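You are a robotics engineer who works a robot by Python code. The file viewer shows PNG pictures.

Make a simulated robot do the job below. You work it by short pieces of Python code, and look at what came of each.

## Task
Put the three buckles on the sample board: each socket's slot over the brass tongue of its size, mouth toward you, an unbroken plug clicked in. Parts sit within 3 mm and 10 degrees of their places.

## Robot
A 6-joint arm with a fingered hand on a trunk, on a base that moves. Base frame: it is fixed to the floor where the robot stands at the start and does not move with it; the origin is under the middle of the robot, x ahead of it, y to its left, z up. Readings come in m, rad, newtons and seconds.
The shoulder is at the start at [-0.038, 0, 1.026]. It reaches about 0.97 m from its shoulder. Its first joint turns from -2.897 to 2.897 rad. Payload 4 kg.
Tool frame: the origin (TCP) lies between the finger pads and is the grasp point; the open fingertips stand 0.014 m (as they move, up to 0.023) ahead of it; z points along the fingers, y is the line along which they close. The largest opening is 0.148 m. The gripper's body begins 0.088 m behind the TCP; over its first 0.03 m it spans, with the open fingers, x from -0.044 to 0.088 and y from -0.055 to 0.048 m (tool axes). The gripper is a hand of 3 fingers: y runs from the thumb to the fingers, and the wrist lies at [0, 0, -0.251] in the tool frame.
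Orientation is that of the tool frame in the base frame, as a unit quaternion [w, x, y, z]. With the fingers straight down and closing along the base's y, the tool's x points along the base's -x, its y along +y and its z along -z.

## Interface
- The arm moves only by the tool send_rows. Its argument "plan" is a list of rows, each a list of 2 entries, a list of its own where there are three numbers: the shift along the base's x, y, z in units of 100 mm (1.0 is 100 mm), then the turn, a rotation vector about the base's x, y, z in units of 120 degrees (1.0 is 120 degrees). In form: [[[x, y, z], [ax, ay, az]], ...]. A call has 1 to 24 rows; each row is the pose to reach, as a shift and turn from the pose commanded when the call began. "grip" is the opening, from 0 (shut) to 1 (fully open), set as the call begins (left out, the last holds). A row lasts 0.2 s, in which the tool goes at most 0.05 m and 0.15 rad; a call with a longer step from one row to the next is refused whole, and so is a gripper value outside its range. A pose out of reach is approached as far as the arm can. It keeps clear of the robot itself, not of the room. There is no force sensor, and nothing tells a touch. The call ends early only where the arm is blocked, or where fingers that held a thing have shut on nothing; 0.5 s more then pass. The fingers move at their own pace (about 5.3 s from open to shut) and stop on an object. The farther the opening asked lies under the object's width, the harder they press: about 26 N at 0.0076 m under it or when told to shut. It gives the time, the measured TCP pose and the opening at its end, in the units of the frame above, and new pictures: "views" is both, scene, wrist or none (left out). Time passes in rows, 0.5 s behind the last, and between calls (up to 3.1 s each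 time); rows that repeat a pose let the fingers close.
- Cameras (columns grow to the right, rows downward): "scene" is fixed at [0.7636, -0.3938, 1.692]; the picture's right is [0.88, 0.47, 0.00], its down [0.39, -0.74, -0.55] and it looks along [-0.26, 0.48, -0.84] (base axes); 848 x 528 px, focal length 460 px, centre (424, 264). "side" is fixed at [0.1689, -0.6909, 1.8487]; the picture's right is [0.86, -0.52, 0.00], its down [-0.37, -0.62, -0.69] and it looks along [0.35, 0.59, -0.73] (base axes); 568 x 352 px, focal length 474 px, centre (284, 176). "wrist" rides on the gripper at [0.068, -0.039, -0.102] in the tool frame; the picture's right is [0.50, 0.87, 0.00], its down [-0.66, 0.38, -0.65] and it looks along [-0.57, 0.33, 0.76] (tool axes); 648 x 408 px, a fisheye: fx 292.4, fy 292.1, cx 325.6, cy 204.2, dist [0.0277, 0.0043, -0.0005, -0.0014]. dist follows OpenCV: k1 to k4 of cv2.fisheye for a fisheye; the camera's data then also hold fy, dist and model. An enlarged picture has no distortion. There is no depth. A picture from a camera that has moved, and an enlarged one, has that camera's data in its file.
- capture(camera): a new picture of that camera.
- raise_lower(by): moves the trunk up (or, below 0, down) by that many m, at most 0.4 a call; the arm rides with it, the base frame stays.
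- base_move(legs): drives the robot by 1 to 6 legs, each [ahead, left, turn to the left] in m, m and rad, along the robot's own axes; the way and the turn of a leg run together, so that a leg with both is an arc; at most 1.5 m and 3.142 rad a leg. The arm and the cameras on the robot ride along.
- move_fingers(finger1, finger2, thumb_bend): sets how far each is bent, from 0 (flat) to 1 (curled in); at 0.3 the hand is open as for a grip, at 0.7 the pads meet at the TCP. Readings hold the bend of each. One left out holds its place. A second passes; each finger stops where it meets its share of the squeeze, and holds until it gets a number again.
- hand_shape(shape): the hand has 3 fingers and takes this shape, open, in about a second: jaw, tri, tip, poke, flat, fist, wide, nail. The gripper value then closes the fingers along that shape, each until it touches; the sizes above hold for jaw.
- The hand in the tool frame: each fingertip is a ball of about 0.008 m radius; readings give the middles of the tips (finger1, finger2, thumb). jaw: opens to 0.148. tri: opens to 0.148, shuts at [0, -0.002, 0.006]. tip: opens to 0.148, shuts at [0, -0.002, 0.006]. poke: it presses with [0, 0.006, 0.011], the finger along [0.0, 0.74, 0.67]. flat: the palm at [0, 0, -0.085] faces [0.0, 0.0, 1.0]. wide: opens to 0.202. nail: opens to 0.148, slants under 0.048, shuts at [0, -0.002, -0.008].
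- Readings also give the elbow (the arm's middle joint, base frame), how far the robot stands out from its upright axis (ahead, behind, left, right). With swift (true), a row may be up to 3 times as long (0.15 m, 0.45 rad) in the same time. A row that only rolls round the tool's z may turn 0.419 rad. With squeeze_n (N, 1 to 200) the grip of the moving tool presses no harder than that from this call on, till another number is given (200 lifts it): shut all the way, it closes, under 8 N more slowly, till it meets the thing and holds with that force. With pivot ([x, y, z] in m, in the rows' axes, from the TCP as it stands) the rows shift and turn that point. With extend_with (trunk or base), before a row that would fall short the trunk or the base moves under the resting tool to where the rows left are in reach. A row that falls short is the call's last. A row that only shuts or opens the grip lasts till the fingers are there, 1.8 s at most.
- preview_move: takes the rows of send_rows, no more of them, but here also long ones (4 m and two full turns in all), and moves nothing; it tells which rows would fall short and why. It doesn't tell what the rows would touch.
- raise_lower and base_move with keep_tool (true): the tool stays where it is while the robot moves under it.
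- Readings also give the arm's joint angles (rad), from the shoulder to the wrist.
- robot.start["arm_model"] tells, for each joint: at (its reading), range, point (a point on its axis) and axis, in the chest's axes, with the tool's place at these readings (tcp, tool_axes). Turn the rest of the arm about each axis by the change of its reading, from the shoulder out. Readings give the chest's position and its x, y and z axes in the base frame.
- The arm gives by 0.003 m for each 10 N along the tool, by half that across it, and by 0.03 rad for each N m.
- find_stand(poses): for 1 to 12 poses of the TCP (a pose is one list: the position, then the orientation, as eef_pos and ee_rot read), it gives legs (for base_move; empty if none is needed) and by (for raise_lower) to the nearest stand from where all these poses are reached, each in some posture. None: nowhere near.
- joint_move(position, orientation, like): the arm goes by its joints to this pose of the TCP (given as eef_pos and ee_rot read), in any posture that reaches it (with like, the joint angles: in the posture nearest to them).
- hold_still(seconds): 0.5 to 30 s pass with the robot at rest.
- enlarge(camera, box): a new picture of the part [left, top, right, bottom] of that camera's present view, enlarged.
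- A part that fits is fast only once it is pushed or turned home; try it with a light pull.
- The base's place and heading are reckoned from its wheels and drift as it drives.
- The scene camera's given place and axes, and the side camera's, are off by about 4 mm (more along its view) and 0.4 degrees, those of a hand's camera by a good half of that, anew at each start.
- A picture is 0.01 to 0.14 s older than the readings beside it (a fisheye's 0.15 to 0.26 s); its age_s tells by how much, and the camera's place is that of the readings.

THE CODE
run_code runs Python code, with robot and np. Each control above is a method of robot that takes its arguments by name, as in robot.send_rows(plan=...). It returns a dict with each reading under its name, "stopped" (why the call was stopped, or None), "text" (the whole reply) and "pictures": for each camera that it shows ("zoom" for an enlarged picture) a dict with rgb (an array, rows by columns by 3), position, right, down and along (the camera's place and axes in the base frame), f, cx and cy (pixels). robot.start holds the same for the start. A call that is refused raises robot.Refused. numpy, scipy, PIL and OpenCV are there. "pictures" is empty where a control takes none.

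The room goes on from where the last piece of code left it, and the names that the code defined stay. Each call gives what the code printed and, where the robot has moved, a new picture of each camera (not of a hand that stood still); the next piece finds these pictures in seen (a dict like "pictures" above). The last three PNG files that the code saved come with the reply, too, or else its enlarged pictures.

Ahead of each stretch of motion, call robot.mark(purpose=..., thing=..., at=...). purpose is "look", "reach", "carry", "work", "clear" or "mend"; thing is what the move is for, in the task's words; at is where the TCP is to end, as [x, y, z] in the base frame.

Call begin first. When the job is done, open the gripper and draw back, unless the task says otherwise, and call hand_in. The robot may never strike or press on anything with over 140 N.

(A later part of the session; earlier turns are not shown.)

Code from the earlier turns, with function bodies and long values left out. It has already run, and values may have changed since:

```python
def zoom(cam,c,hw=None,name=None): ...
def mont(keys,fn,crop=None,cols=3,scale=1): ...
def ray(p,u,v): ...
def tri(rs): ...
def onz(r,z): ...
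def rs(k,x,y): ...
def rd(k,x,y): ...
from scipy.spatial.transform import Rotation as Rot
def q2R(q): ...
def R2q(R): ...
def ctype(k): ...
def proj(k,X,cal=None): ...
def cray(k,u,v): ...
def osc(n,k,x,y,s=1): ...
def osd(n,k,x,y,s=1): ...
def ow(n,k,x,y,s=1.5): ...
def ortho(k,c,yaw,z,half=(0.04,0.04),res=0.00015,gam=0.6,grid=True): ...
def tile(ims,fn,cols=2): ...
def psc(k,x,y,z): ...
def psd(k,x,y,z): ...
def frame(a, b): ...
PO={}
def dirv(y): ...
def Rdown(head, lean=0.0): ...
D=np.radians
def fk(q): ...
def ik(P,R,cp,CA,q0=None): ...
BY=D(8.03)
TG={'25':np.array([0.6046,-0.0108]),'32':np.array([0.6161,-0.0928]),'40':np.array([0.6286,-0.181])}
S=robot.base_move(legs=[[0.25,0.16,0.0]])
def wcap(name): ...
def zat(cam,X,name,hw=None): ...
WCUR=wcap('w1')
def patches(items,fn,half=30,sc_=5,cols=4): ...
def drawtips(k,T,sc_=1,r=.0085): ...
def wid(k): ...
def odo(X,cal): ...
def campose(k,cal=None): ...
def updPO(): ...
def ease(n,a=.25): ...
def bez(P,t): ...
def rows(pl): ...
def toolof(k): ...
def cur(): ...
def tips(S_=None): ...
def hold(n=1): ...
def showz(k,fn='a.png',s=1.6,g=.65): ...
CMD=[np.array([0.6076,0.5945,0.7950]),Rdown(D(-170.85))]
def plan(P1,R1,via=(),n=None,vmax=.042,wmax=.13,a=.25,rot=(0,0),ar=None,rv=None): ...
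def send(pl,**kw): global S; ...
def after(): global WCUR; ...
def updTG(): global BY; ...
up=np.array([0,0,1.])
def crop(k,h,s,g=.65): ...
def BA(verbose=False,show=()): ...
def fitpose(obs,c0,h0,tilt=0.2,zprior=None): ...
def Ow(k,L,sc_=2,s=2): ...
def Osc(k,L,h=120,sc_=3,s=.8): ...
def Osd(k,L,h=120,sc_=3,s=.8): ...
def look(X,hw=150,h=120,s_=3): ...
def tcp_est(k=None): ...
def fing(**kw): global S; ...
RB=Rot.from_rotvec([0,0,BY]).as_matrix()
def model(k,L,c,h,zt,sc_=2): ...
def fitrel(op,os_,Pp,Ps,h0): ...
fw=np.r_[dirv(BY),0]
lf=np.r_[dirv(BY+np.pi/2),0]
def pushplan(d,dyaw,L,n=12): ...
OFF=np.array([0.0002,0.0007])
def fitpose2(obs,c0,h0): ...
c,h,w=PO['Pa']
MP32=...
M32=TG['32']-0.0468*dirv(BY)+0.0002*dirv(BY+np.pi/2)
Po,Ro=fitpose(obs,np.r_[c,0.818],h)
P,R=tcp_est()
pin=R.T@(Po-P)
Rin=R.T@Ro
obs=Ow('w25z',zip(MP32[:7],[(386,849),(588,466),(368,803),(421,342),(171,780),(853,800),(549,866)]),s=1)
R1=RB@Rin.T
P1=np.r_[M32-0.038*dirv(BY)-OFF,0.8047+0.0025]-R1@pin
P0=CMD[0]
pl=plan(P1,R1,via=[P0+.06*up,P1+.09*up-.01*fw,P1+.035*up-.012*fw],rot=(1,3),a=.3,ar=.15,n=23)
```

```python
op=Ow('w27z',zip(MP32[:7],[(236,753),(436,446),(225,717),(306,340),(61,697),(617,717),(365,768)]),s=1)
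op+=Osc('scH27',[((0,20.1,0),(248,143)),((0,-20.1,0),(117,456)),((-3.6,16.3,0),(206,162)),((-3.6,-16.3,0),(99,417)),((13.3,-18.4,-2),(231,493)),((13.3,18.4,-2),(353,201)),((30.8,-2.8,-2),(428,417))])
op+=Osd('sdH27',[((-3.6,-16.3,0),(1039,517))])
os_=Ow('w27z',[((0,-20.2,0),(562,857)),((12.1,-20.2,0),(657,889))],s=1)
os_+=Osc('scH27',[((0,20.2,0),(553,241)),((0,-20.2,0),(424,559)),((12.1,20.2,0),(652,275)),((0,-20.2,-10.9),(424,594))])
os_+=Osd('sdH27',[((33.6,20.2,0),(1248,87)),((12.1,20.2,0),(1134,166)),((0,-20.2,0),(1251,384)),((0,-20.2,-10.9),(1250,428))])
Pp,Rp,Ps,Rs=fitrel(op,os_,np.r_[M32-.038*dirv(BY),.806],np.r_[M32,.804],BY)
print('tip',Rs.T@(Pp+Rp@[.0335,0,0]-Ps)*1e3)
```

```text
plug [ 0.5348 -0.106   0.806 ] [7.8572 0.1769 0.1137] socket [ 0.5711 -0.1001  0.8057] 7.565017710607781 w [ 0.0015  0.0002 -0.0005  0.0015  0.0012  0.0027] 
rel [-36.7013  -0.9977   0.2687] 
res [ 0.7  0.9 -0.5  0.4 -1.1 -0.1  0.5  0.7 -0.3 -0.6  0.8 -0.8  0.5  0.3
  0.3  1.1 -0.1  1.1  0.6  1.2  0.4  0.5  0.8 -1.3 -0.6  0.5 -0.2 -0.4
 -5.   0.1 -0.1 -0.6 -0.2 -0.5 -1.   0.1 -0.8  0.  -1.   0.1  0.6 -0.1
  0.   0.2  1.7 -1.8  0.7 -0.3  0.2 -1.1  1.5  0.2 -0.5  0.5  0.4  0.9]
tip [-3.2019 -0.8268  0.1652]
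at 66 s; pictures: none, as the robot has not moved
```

```python
op=op[:-1]+Osd('sdH27',[((-17,-16.3,0),(951,570)),((13.3,12.8,-2),(977,333))])
Pp,Rp,Ps,Rs=fitrel(op[:-2],os_,np.r_[M32-.038*dirv(BY),.806],np.r_[M32,.804],BY)
print('tip',Rs.T@(Pp+Rp@[.0335,0,0]-Ps)*1e3)
Pp,Rp,Ps,Rs=fitrel(op,os_,np.r_[M32-.038*dirv(BY),.806],np.r_[M32,.804],BY)
print('tip',Rs.T@(Pp+Rp@[.0335,0,0]-Ps)*1e3)
```

```text
plug [ 0.5345 -0.1056  0.8053] [ 7.6999  0.0959 -0.0488] socket [ 0.571  -0.0999  0.8051] 7.486494375608951 w [ 0.0011  0.0007 -0.0009  0.002   0.0005  0.0016] 
rel [-36.9175  -0.9213   0.1482] 
res [ 0.7  0.7 -0.6  0.2 -1.1 -0.3  0.7  0.6 -0.1 -0.8  0.2 -0.8  0.2  0.3
  0.4  0.9 -0.4  0.4  0.6  0.8  0.1 -0.1  0.4 -1.9 -0.6  0.3 -0.6 -0.7
  0.2 -0.1 -0.  -0.1 -0.6  0.2 -0.5 -0.  -0.6  0.2  0.9 -0.2 -0.4  0.8
  1.3 -1.2  0.1  0.3 -0.4 -0.6  1.1  0.7 -0.9  0.7  0.2  0.5]
tip [-3.4178 -0.7965  0.0922]
plug [ 0.5344 -0.1055  0.805 ] [ 7.7823  0.0946 -0.064 ] socket [ 0.571  -0.0998  0.8049] 7.465967372082152 w [ 0.0008  0.0009 -0.0011  0.0021  0.0004  0.0022] 
rel [-37.0302  -0.899    0.1348] 
res [ 0.8  0.6 -0.8  0.2 -1.1 -0.3  0.5  0.7  0.  -0.8  0.1 -1.   0.3  0.2
  0.1  0.7 -0.4  0.2  0.4  0.6  0.1 -0.3  0.4 -2.2 -0.8  0.  -0.6 -1.
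 -0.2  0.1  3.1  0.3  0.3  0.1  0.   0.1 -0.4  0.2 -0.4 -0.1 -0.4  0.3
  1.  -0.2 -0.6  1.1  1.1 -1.  -0.1  0.6 -0.7 -0.3  0.8  0.9 -1.1  0.7
  0.1  0.7]
tip [-3.5307 -0.7141  0.0795]
at 66 s; pictures: none, as the robot has not moved
```

```python
d=0.00085*lf-0.0001*up
robot.mark(purpose='work',thing='32 mm plug',at=[float(x) for x in CMD[0]+d+0.0408*fw])
send(pushplan(d,D(-.15),0.0408))
look(np.r_[M32+0.008*dirv(BY),0.803],hw=180)
tile([ortho(k,M32+0.015*dirv(BY),BY,z,(.025,.025),.00008) for k,z in [(WCUR+'z',0.805),('scH'+WCUR[1:],0.803)]],'c.png')
```

```text
w28 t 69.1 stopped None cmd [ 0.5503 -0.0997  0.8123] eef-cmd [-2.3 -0.6  1.6] cam-cmd [-1.6 -0.   0.3] drot deg [0.07 0.06 0.32] 
 width 0.0136 bend [0.59, 0.56, 0.7] [[0.0236, 0.0127, 0.0097], [-0.0279, 0.0126, 0.01], [-0.0002, -0.0056, 0.0067]] 
 q [0.7, 0.33, 0.0, 2.14, 0.36, 0.503, -1.105] chest [0.1829, 0.1595, 1.031]
at 69 s; pictures: scene, wrist, side, a.png, b.png, c.png
```

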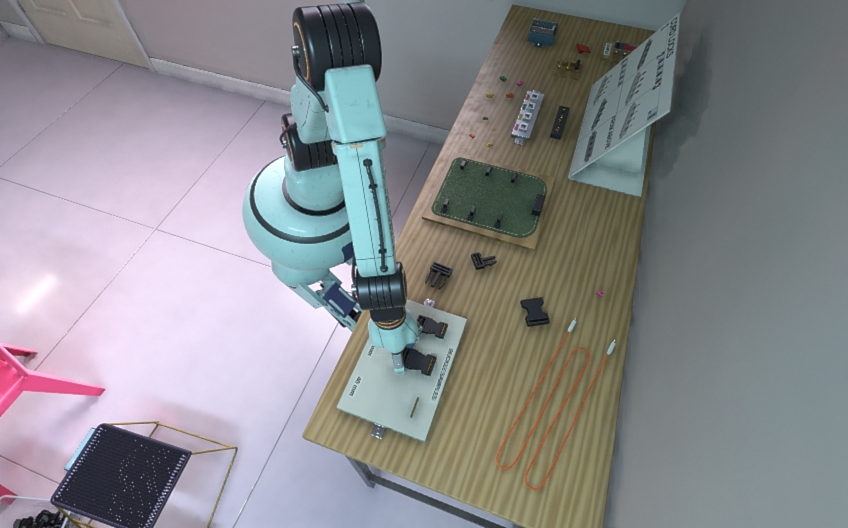

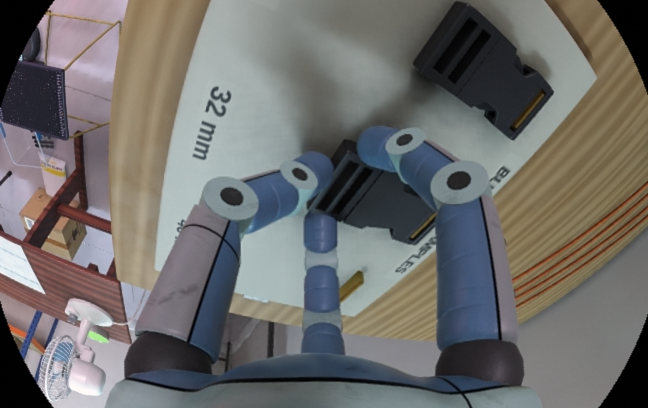

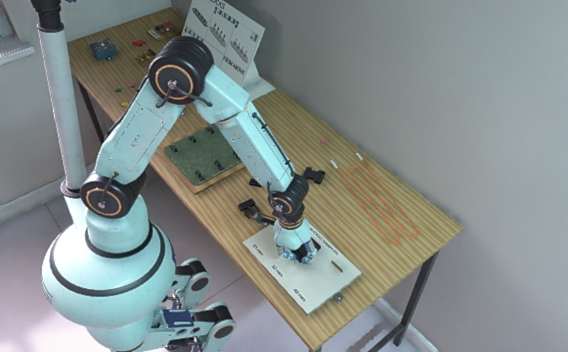

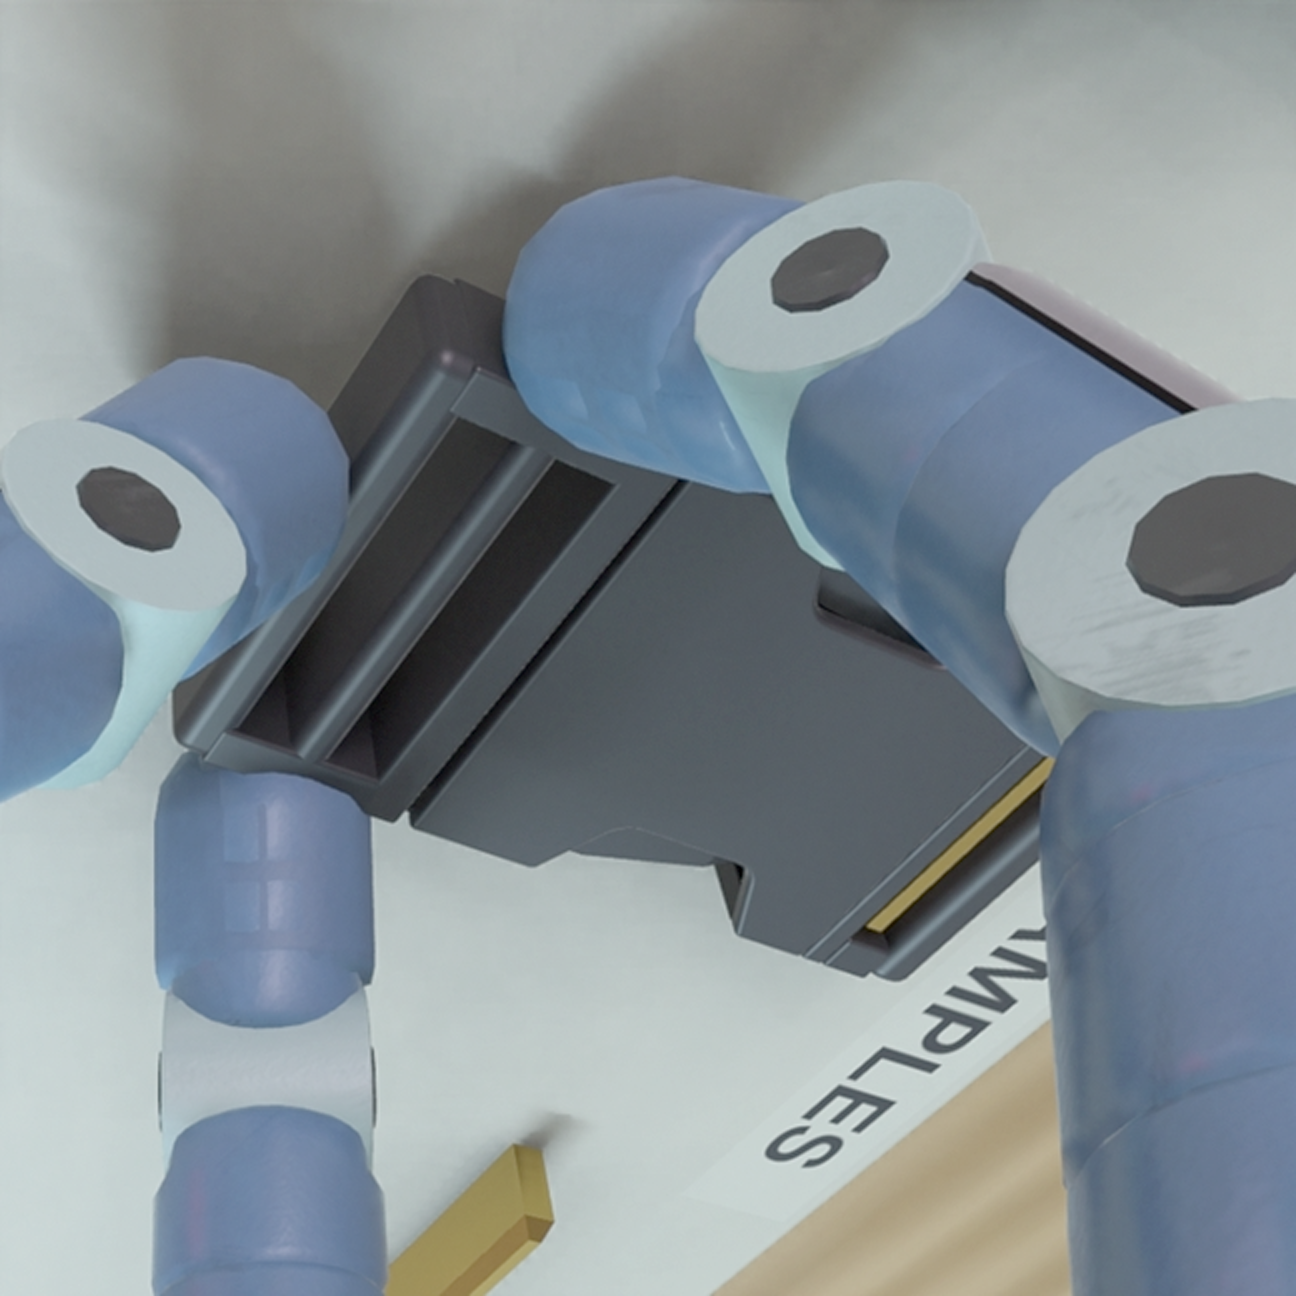

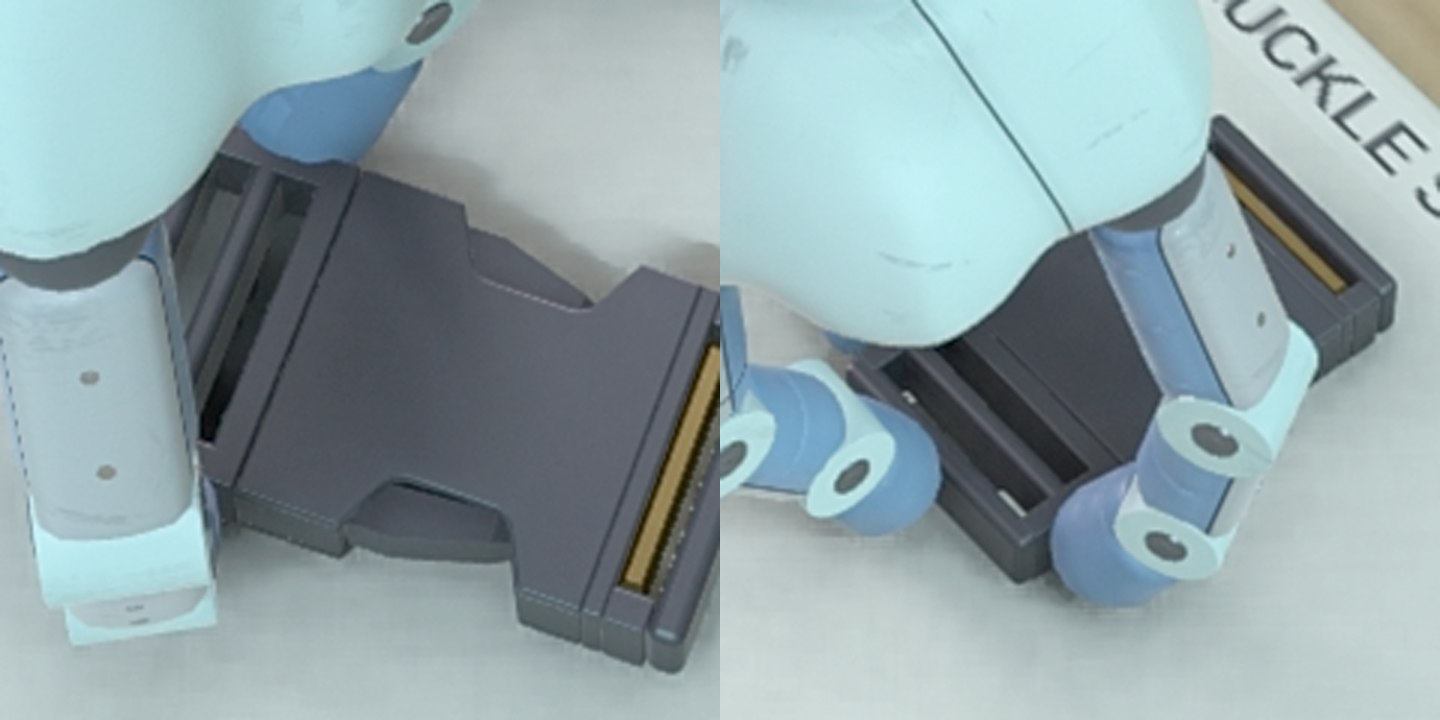

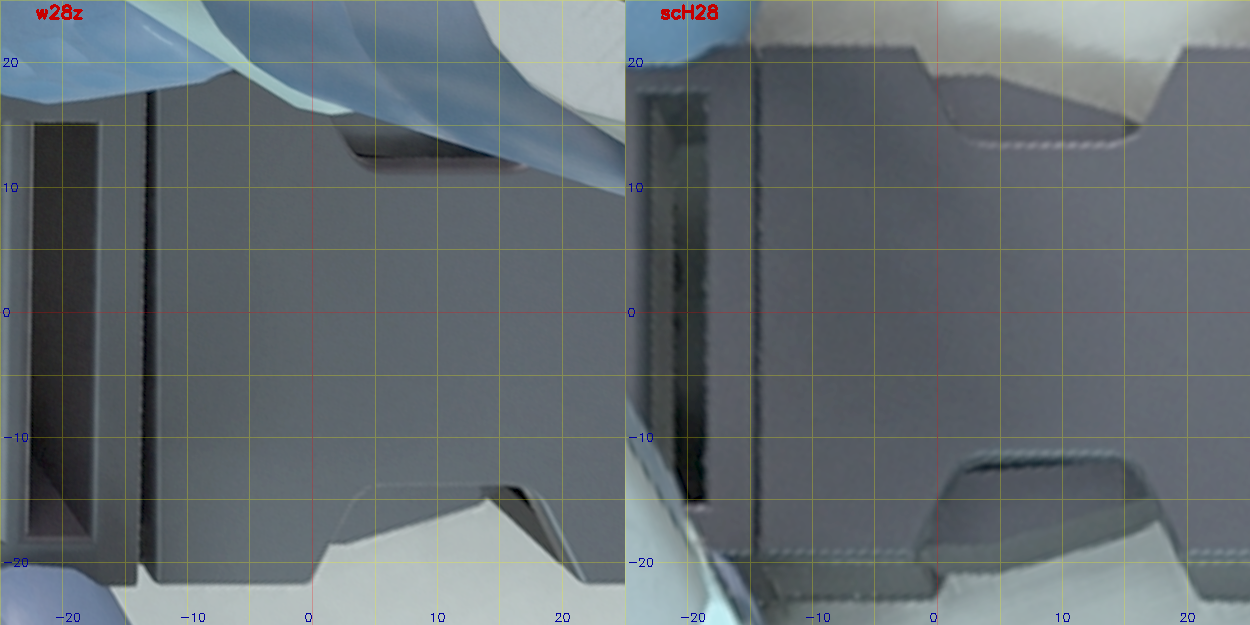

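```python
robot.mark(purpose='work',thing='32 mm plug',at=[float(x) for x in CMD[0]-0.006*fw])
fing(thumb_bend=0.685)
send(plan(CMD[0]-0.006*fw,CMD[1],n=4,a=.4))
look(np.r_[M32+0.008*dirv(BY),0.803],hw=180)
tile([ortho(k,M32+0.02*dirv(BY),BY,z,(.035,.025),.0001) for k,z in [(WCUR+'z',0.805),('scH'+WCUR[1:],0.805),('w28z',0.805),('scH28',0.805)]],'c.png')
```

```text
w29 t 70.0 stopped None cmd [ 0.5503 -0.0997  0.8123] eef-cmd [ 0.6 -0.   0.5] cam-cmd [-0.2  0.3  0.3] drot deg [0.04 0.01 0.56] 
 width 0.0161 bend [0.59, 0.56, 0.7] [[0.0231, 0.0106, 0.0104], [-0.029, 0.0125, 0.0097], [0.0, -0.0099, 0.0067]] 
 q [0.696, 0.33, 0.0, 2.138, 0.36, 0.503, -1.103] chest [0.1831, 0.1594, 1.031]
w30 t 70.8 stopped None cmd [ 0.5444 -0.1005  0.8123] eef-cmd [1.8 0.1 1.1] cam-cmd [2.  1.8 0.9] drot deg [ 0.13 -0.05  0.46] 
 width 0.0175 bend [0.59, 0.56, 0.7] [[0.0225, 0.013, 0.0097], [-0.0288, 0.0138, 0.0107], [0.0006, -0.0098, 0.0082]] 
 q [0.707, 0.325, 0.0, 2.15, 0.37, 0.496, -1.122] chest [0.1836, 0.1595, 1.0311]
at 71 s; pictures: scene, wrist, side, a.png, b.png, c.png
```

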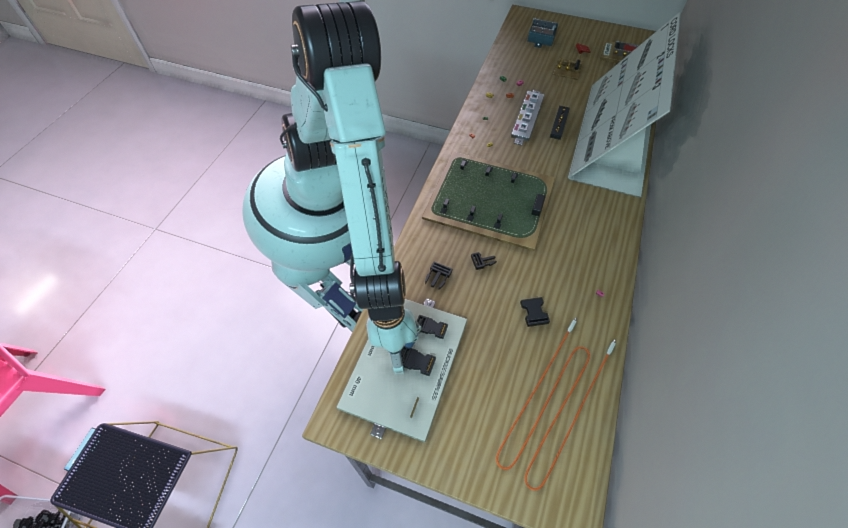

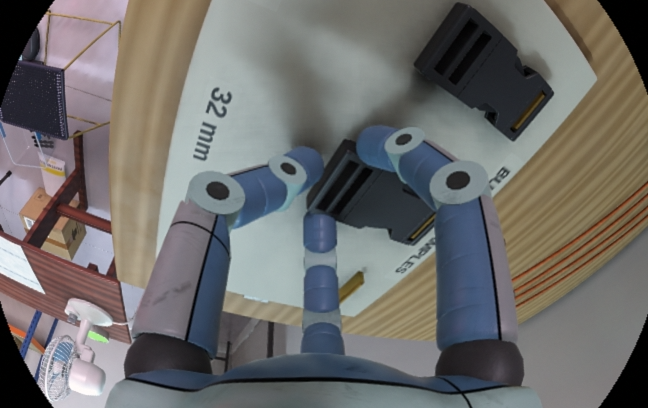

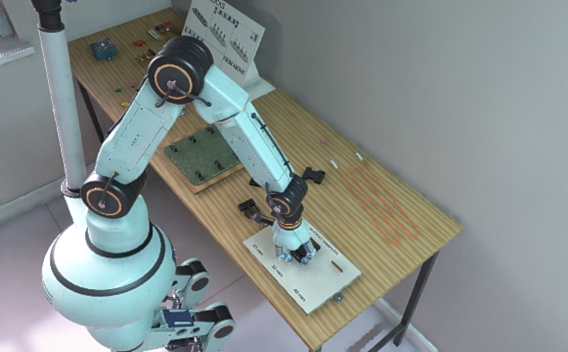

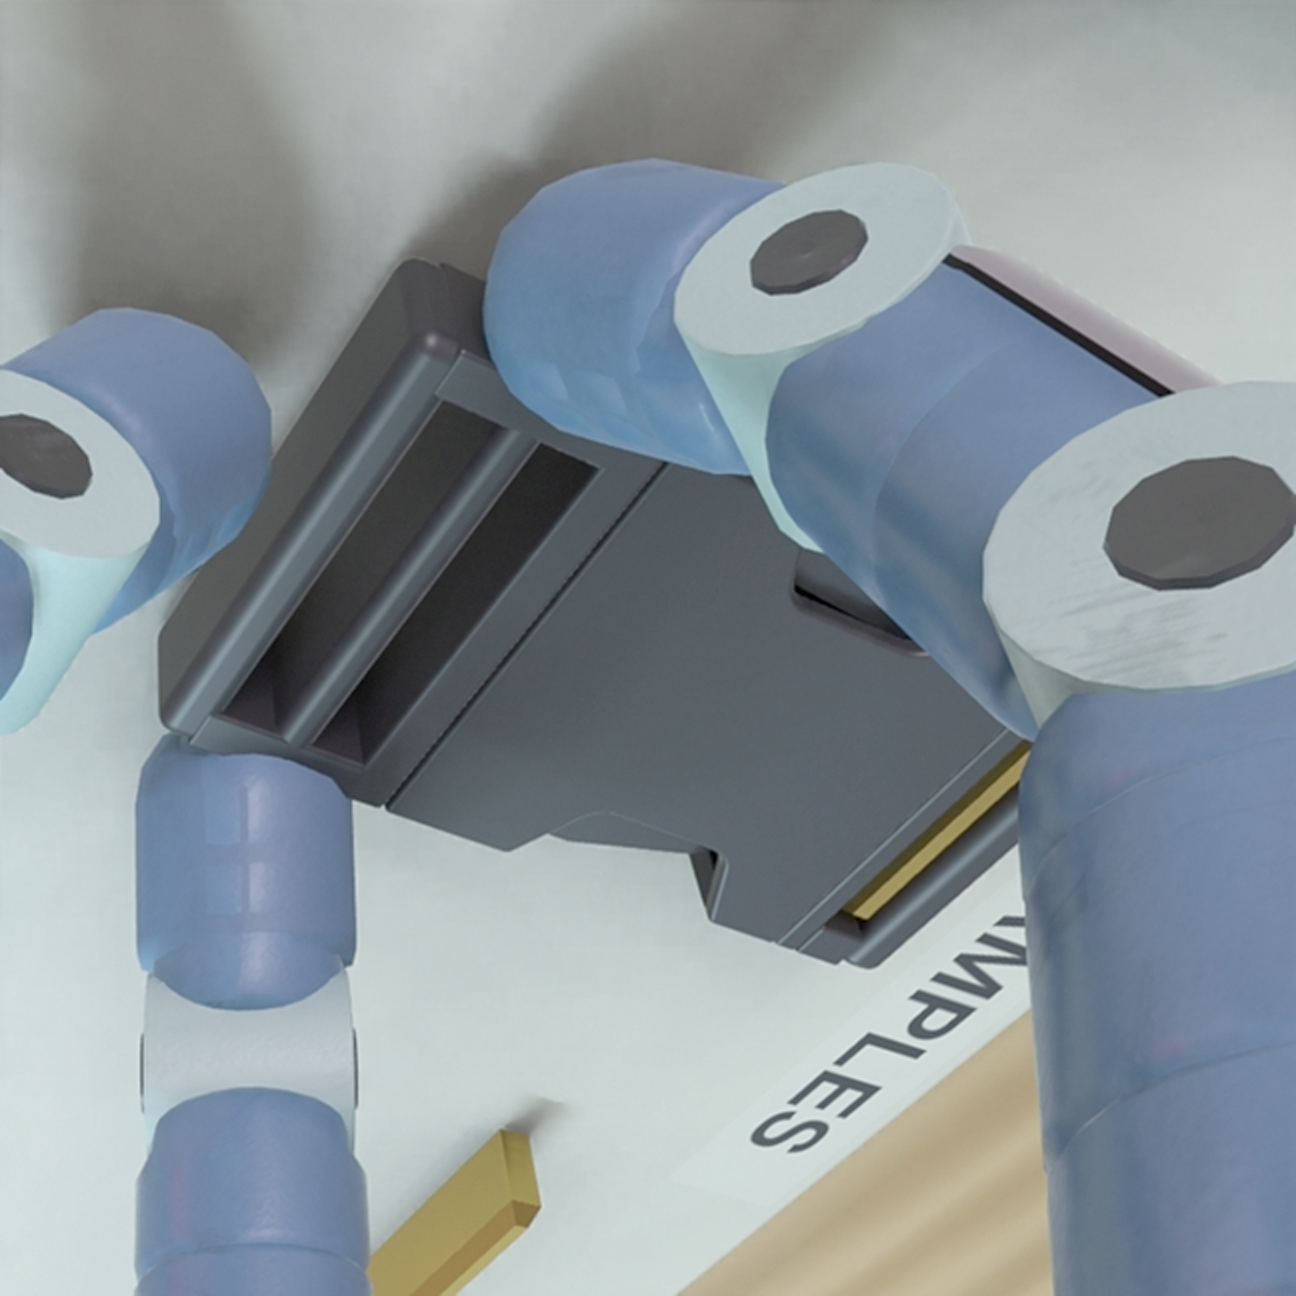

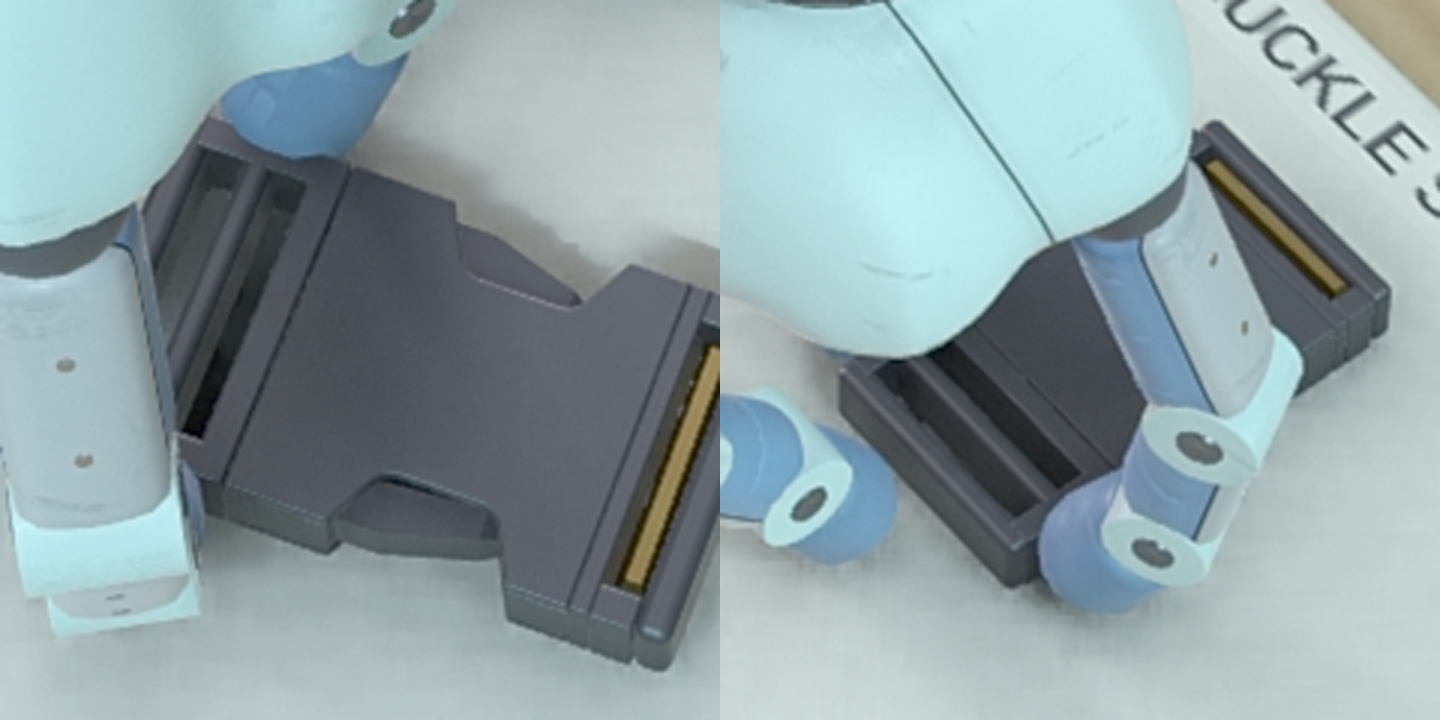

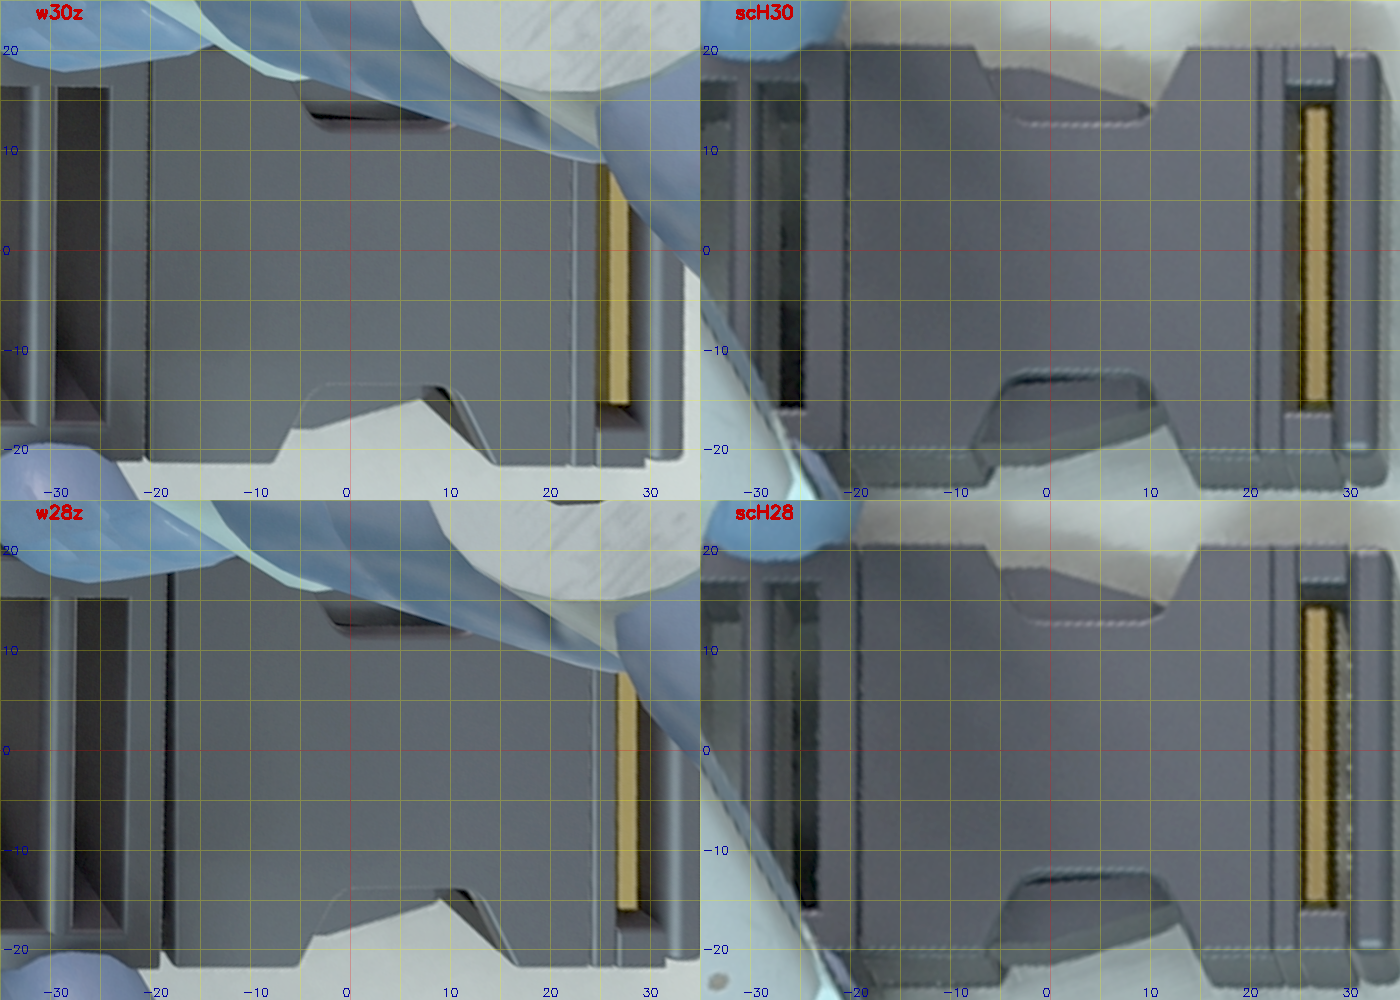

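```python
robot.mark(purpose='clear',thing='32 mm plug',at=[float(x) for x in CMD[0]])
send(hold(1),grip=0.42)
c,h,w=PO['S40'];print(c,np.degrees(h),w)
assert S['width']>0.055
Pg=np.r_[c+0.010*dirv(h)-OFF*.5,0.7948];Ph=Pg+0.025*up;P0=CMD[0]
pl=plan(Ph,Rdown(h),via=[P0+.055*up,P0+.09*up,Ph+.06*up,Ph+.03*up],rot=(3,1),a=.35,vmax=.038)
print(np.round([np.r_[P0+d,r[2]] for d,r in pl],3));print(robot.preview_move(plan=rows(pl))['text'])
robot.mark(purpose='reach',thing='40 mm socket',at=[float(x) for x in Pg])
send(pl)
look(np.r_[c+0.025*dirv(h),0.79],hw=180)
tile([ortho(k,c+0.03*dirv(h),h,0.7914,(.038,.028),.00011) for k in [WCUR+'z','scS40']],'c.png')
```

```text
w31 t 72.0 stopped None cmd [ 0.5444 -0.1005  0.8123] eef-cmd [ 0.2 -0.7  0.7] cam-cmd [-1.2 -0.2  0.2] drot deg [0.09 0.05 0.4 ] 
 width 0.062 bend [0.52, 0.52, 0.54] [[0.0342, 0.0201, 0.0061], [-0.036, 0.021, 0.0055], [0.0004, -0.0397, 0.0064]] 
 q [0.709, 0.323, 0.0, 2.152, 0.368, 0.497, -1.124] chest [0.1833, 0.1595, 1.0311]
[0.7456 0.1538] -54.112846553239464 0.04823680963095745
[[ 0.544 -0.1    0.815 -0.   ]
 [ 0.545 -0.1    0.824 -0.   ]
 [ 0.546 -0.098  0.838 -0.   ]
 [ 0.554 -0.089  0.854 -0.013]
 [ 0.569 -0.072  0.866 -0.054]
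 [ 0.588 -0.048  0.873 -0.121]
 [ 0.61  -0.022  0.876 -0.214]
 [ 0.632  0.004  0.877 -0.335]
 [ 0.654  0.03   0.876 -0.457]
 [ 0.676  0.056  0.873 -0.579]
 [ 0.698  0.082  0.868 -0.701]
 [ 0.718  0.106  0.861 -0.822]
 [ 0.734  0.125  0.853 -0.915]
 [ 0.745  0.138  0.843 -0.982]
 [ 0.751  0.144  0.831 -1.023]
 [ 0.751  0.145  0.823 -1.036]
 [ 0.751  0.145  0.82  -1.036]]
every row is in reach
fingertips at the last pose, as now bent (base frame): [[0.791, 0.15, 0.814], [0.735, 0.107, 0.814], [0.728, 0.177, 0.814]]
w32 t 75.9 stopped None cmd [0.7514 0.1453 0.8198] eef-cmd [-0.1  0.7  0.1] cam-cmd [ 0.2  2.4 -0.4] drot deg [ 0.12 -0.13  0.28] 
 width 0.063 bend [0.53, 0.53, 0.53] [[0.0345, 0.0208, 0.0054], [-0.0348, 0.0203, 0.0059], [0.0004, -0.0397, 0.0064]] 
 q [0.023, 0.506, 0.0, 1.669, 0.01, 0.777, 0.908] chest [0.1833, 0.1595, 1.0311]
at 76 s; pictures: scene, wrist, side, a.png, b.png, c.png
```

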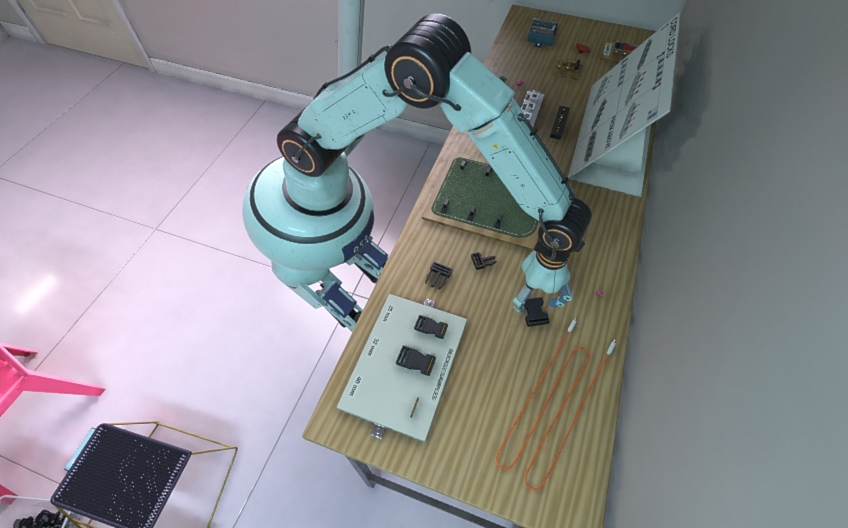

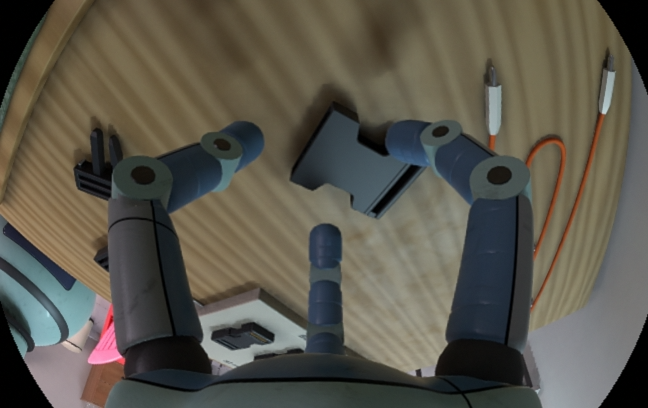

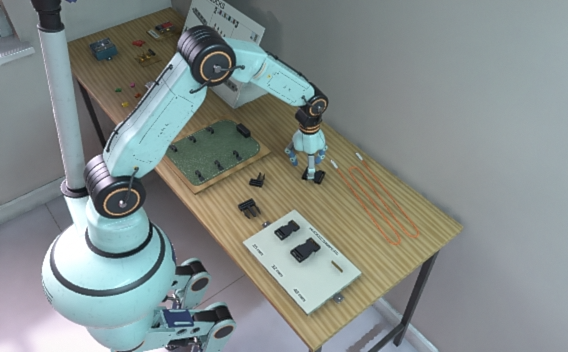

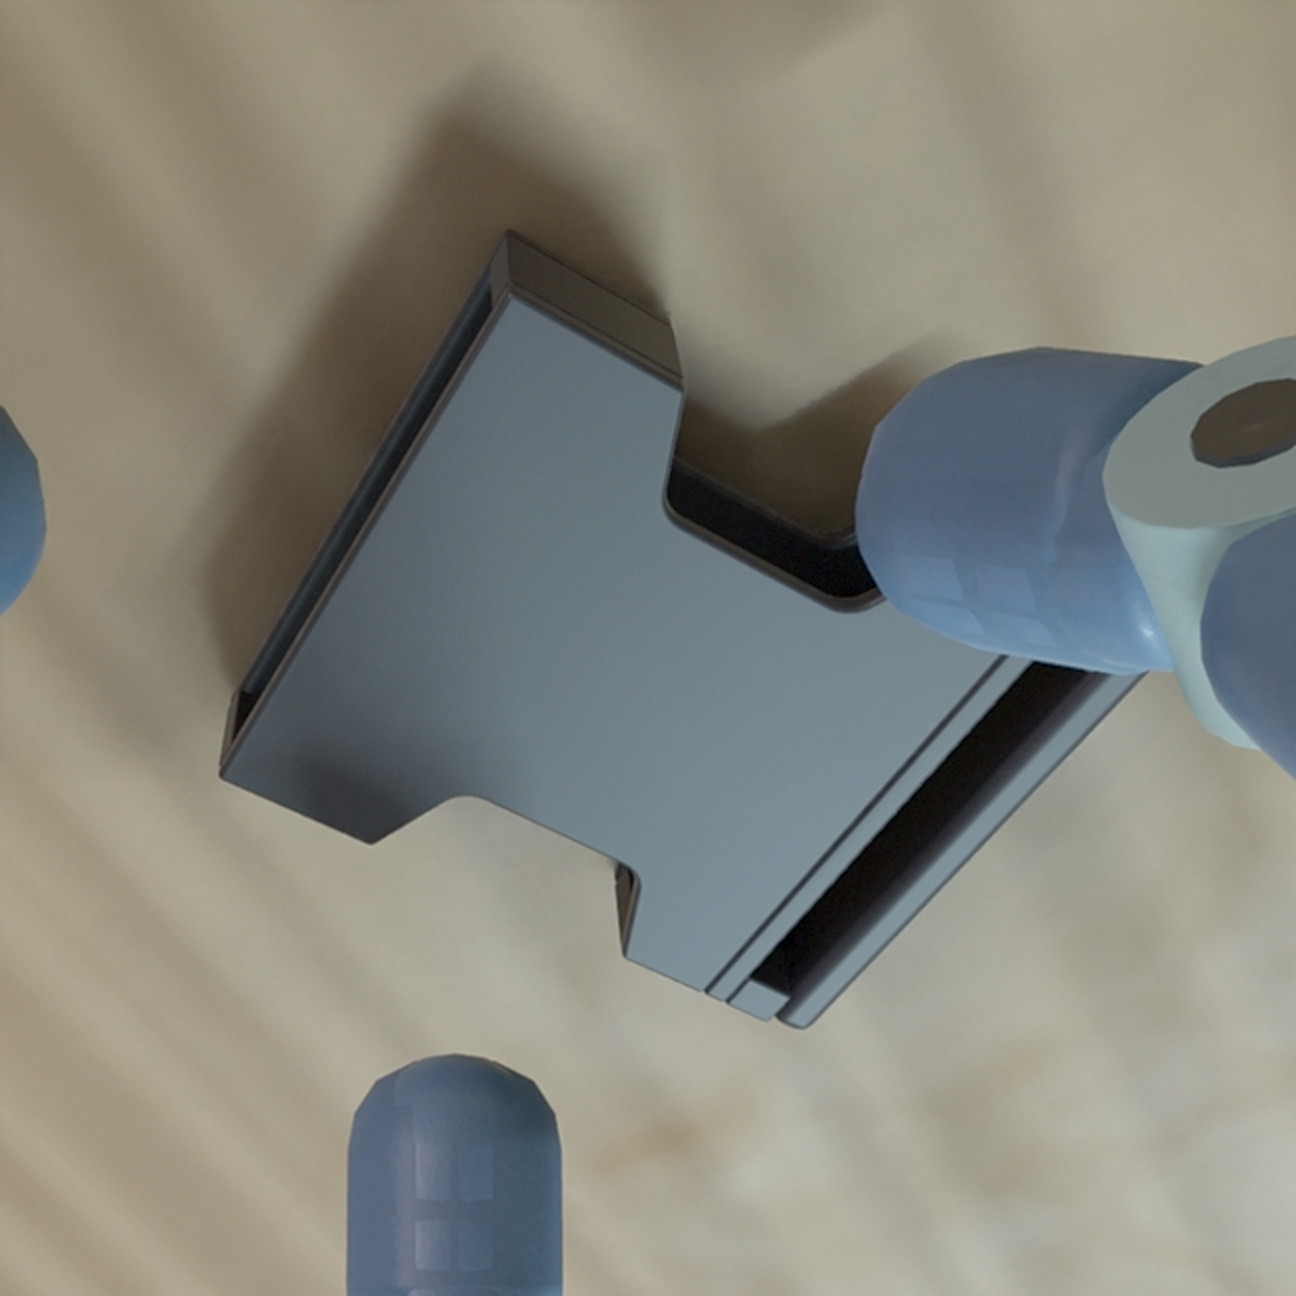

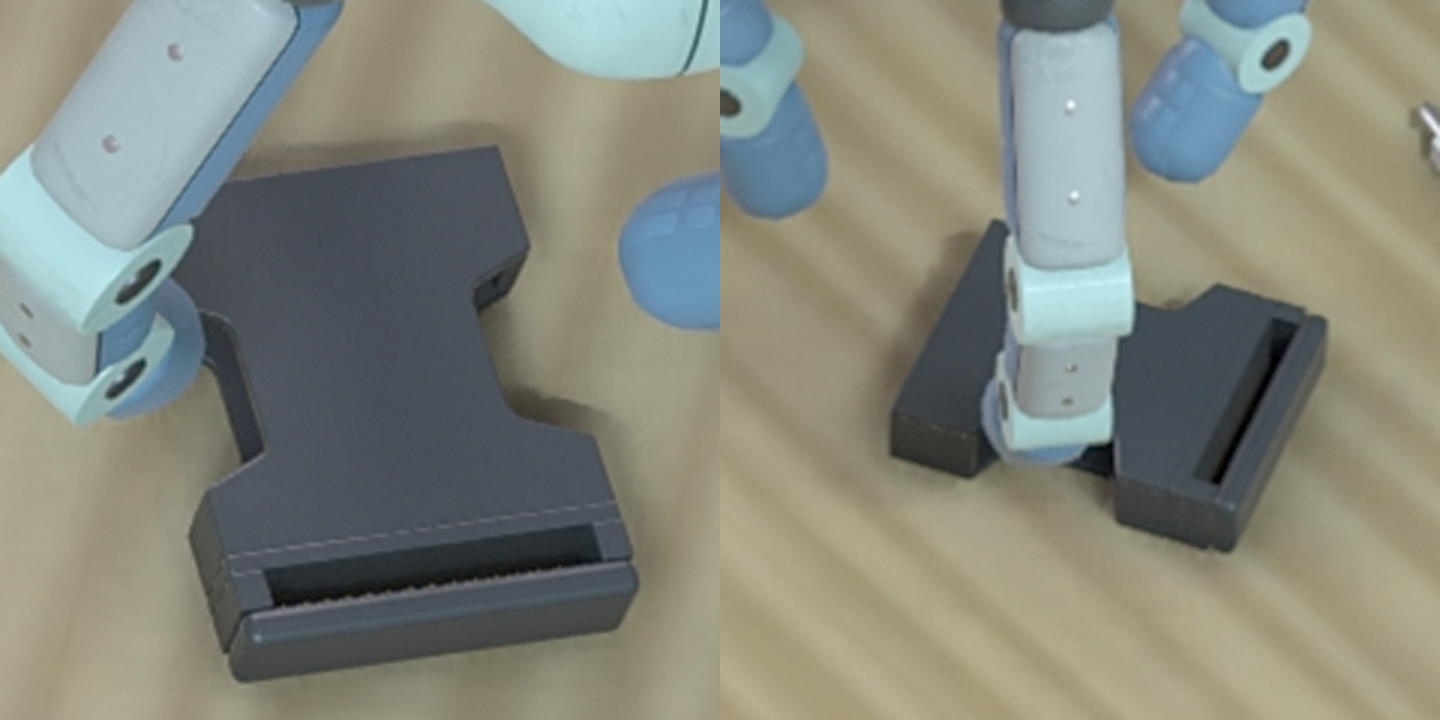

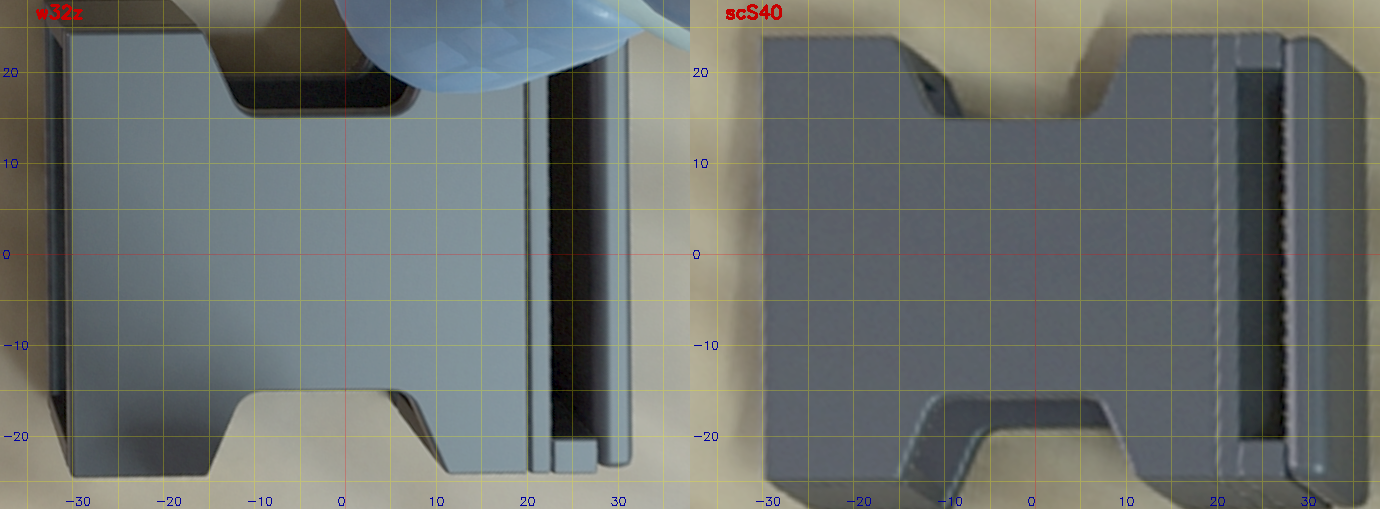

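```python
Pg=np.r_[c+0.010*dirv(h)-[0.0002,0.0020],0.7948]
send(plan(Pg,Rdown(h),n=5,a=.4))
send(hold(1),grip=0,squeeze_n=15)
look(np.r_[c+0.025*dirv(h),0.792],hw=190)
```

```text
w33 t 77.2 stopped None cmd [0.7513 0.1437 0.7948] eef-cmd [-0.4  0.   0.7] cam-cmd [0.3 0.8 0.3] drot deg [ 0.09 -0.05  0.27] 
 width 0.063 bend [0.53, 0.53, 0.53] [[0.0345, 0.0208, 0.0054], [-0.0332, 0.0203, 0.0068], [0.0004, -0.0397, 0.0064]] 
 q [0.024, 0.548, 0.0, 1.676, 0.01, 0.73, 0.904] chest [0.1833, 0.1594, 1.0311]
w34 t 79.9 stopped None cmd [0.7513 0.1437 0.7948] eef-cmd [ 0.4  0.7 -0.1] cam-cmd [ 1.4  1.8 -0.3] drot deg [0.07 0.   0.26] 
 width 0.0281 bend [0.62, 0.64, 0.65] [[0.0203, 0.0109, 0.0037], [-0.0182, 0.01, 0.0049], [0.0006, -0.0145, 0.0035]] 
 q [0.024, 0.55, 0.0, 1.672, 0.01, 0.73, 0.902] chest [0.1833, 0.1595, 1.0311]
at 80 s; pictures: scene, wrist, side, a.png, b.png
```

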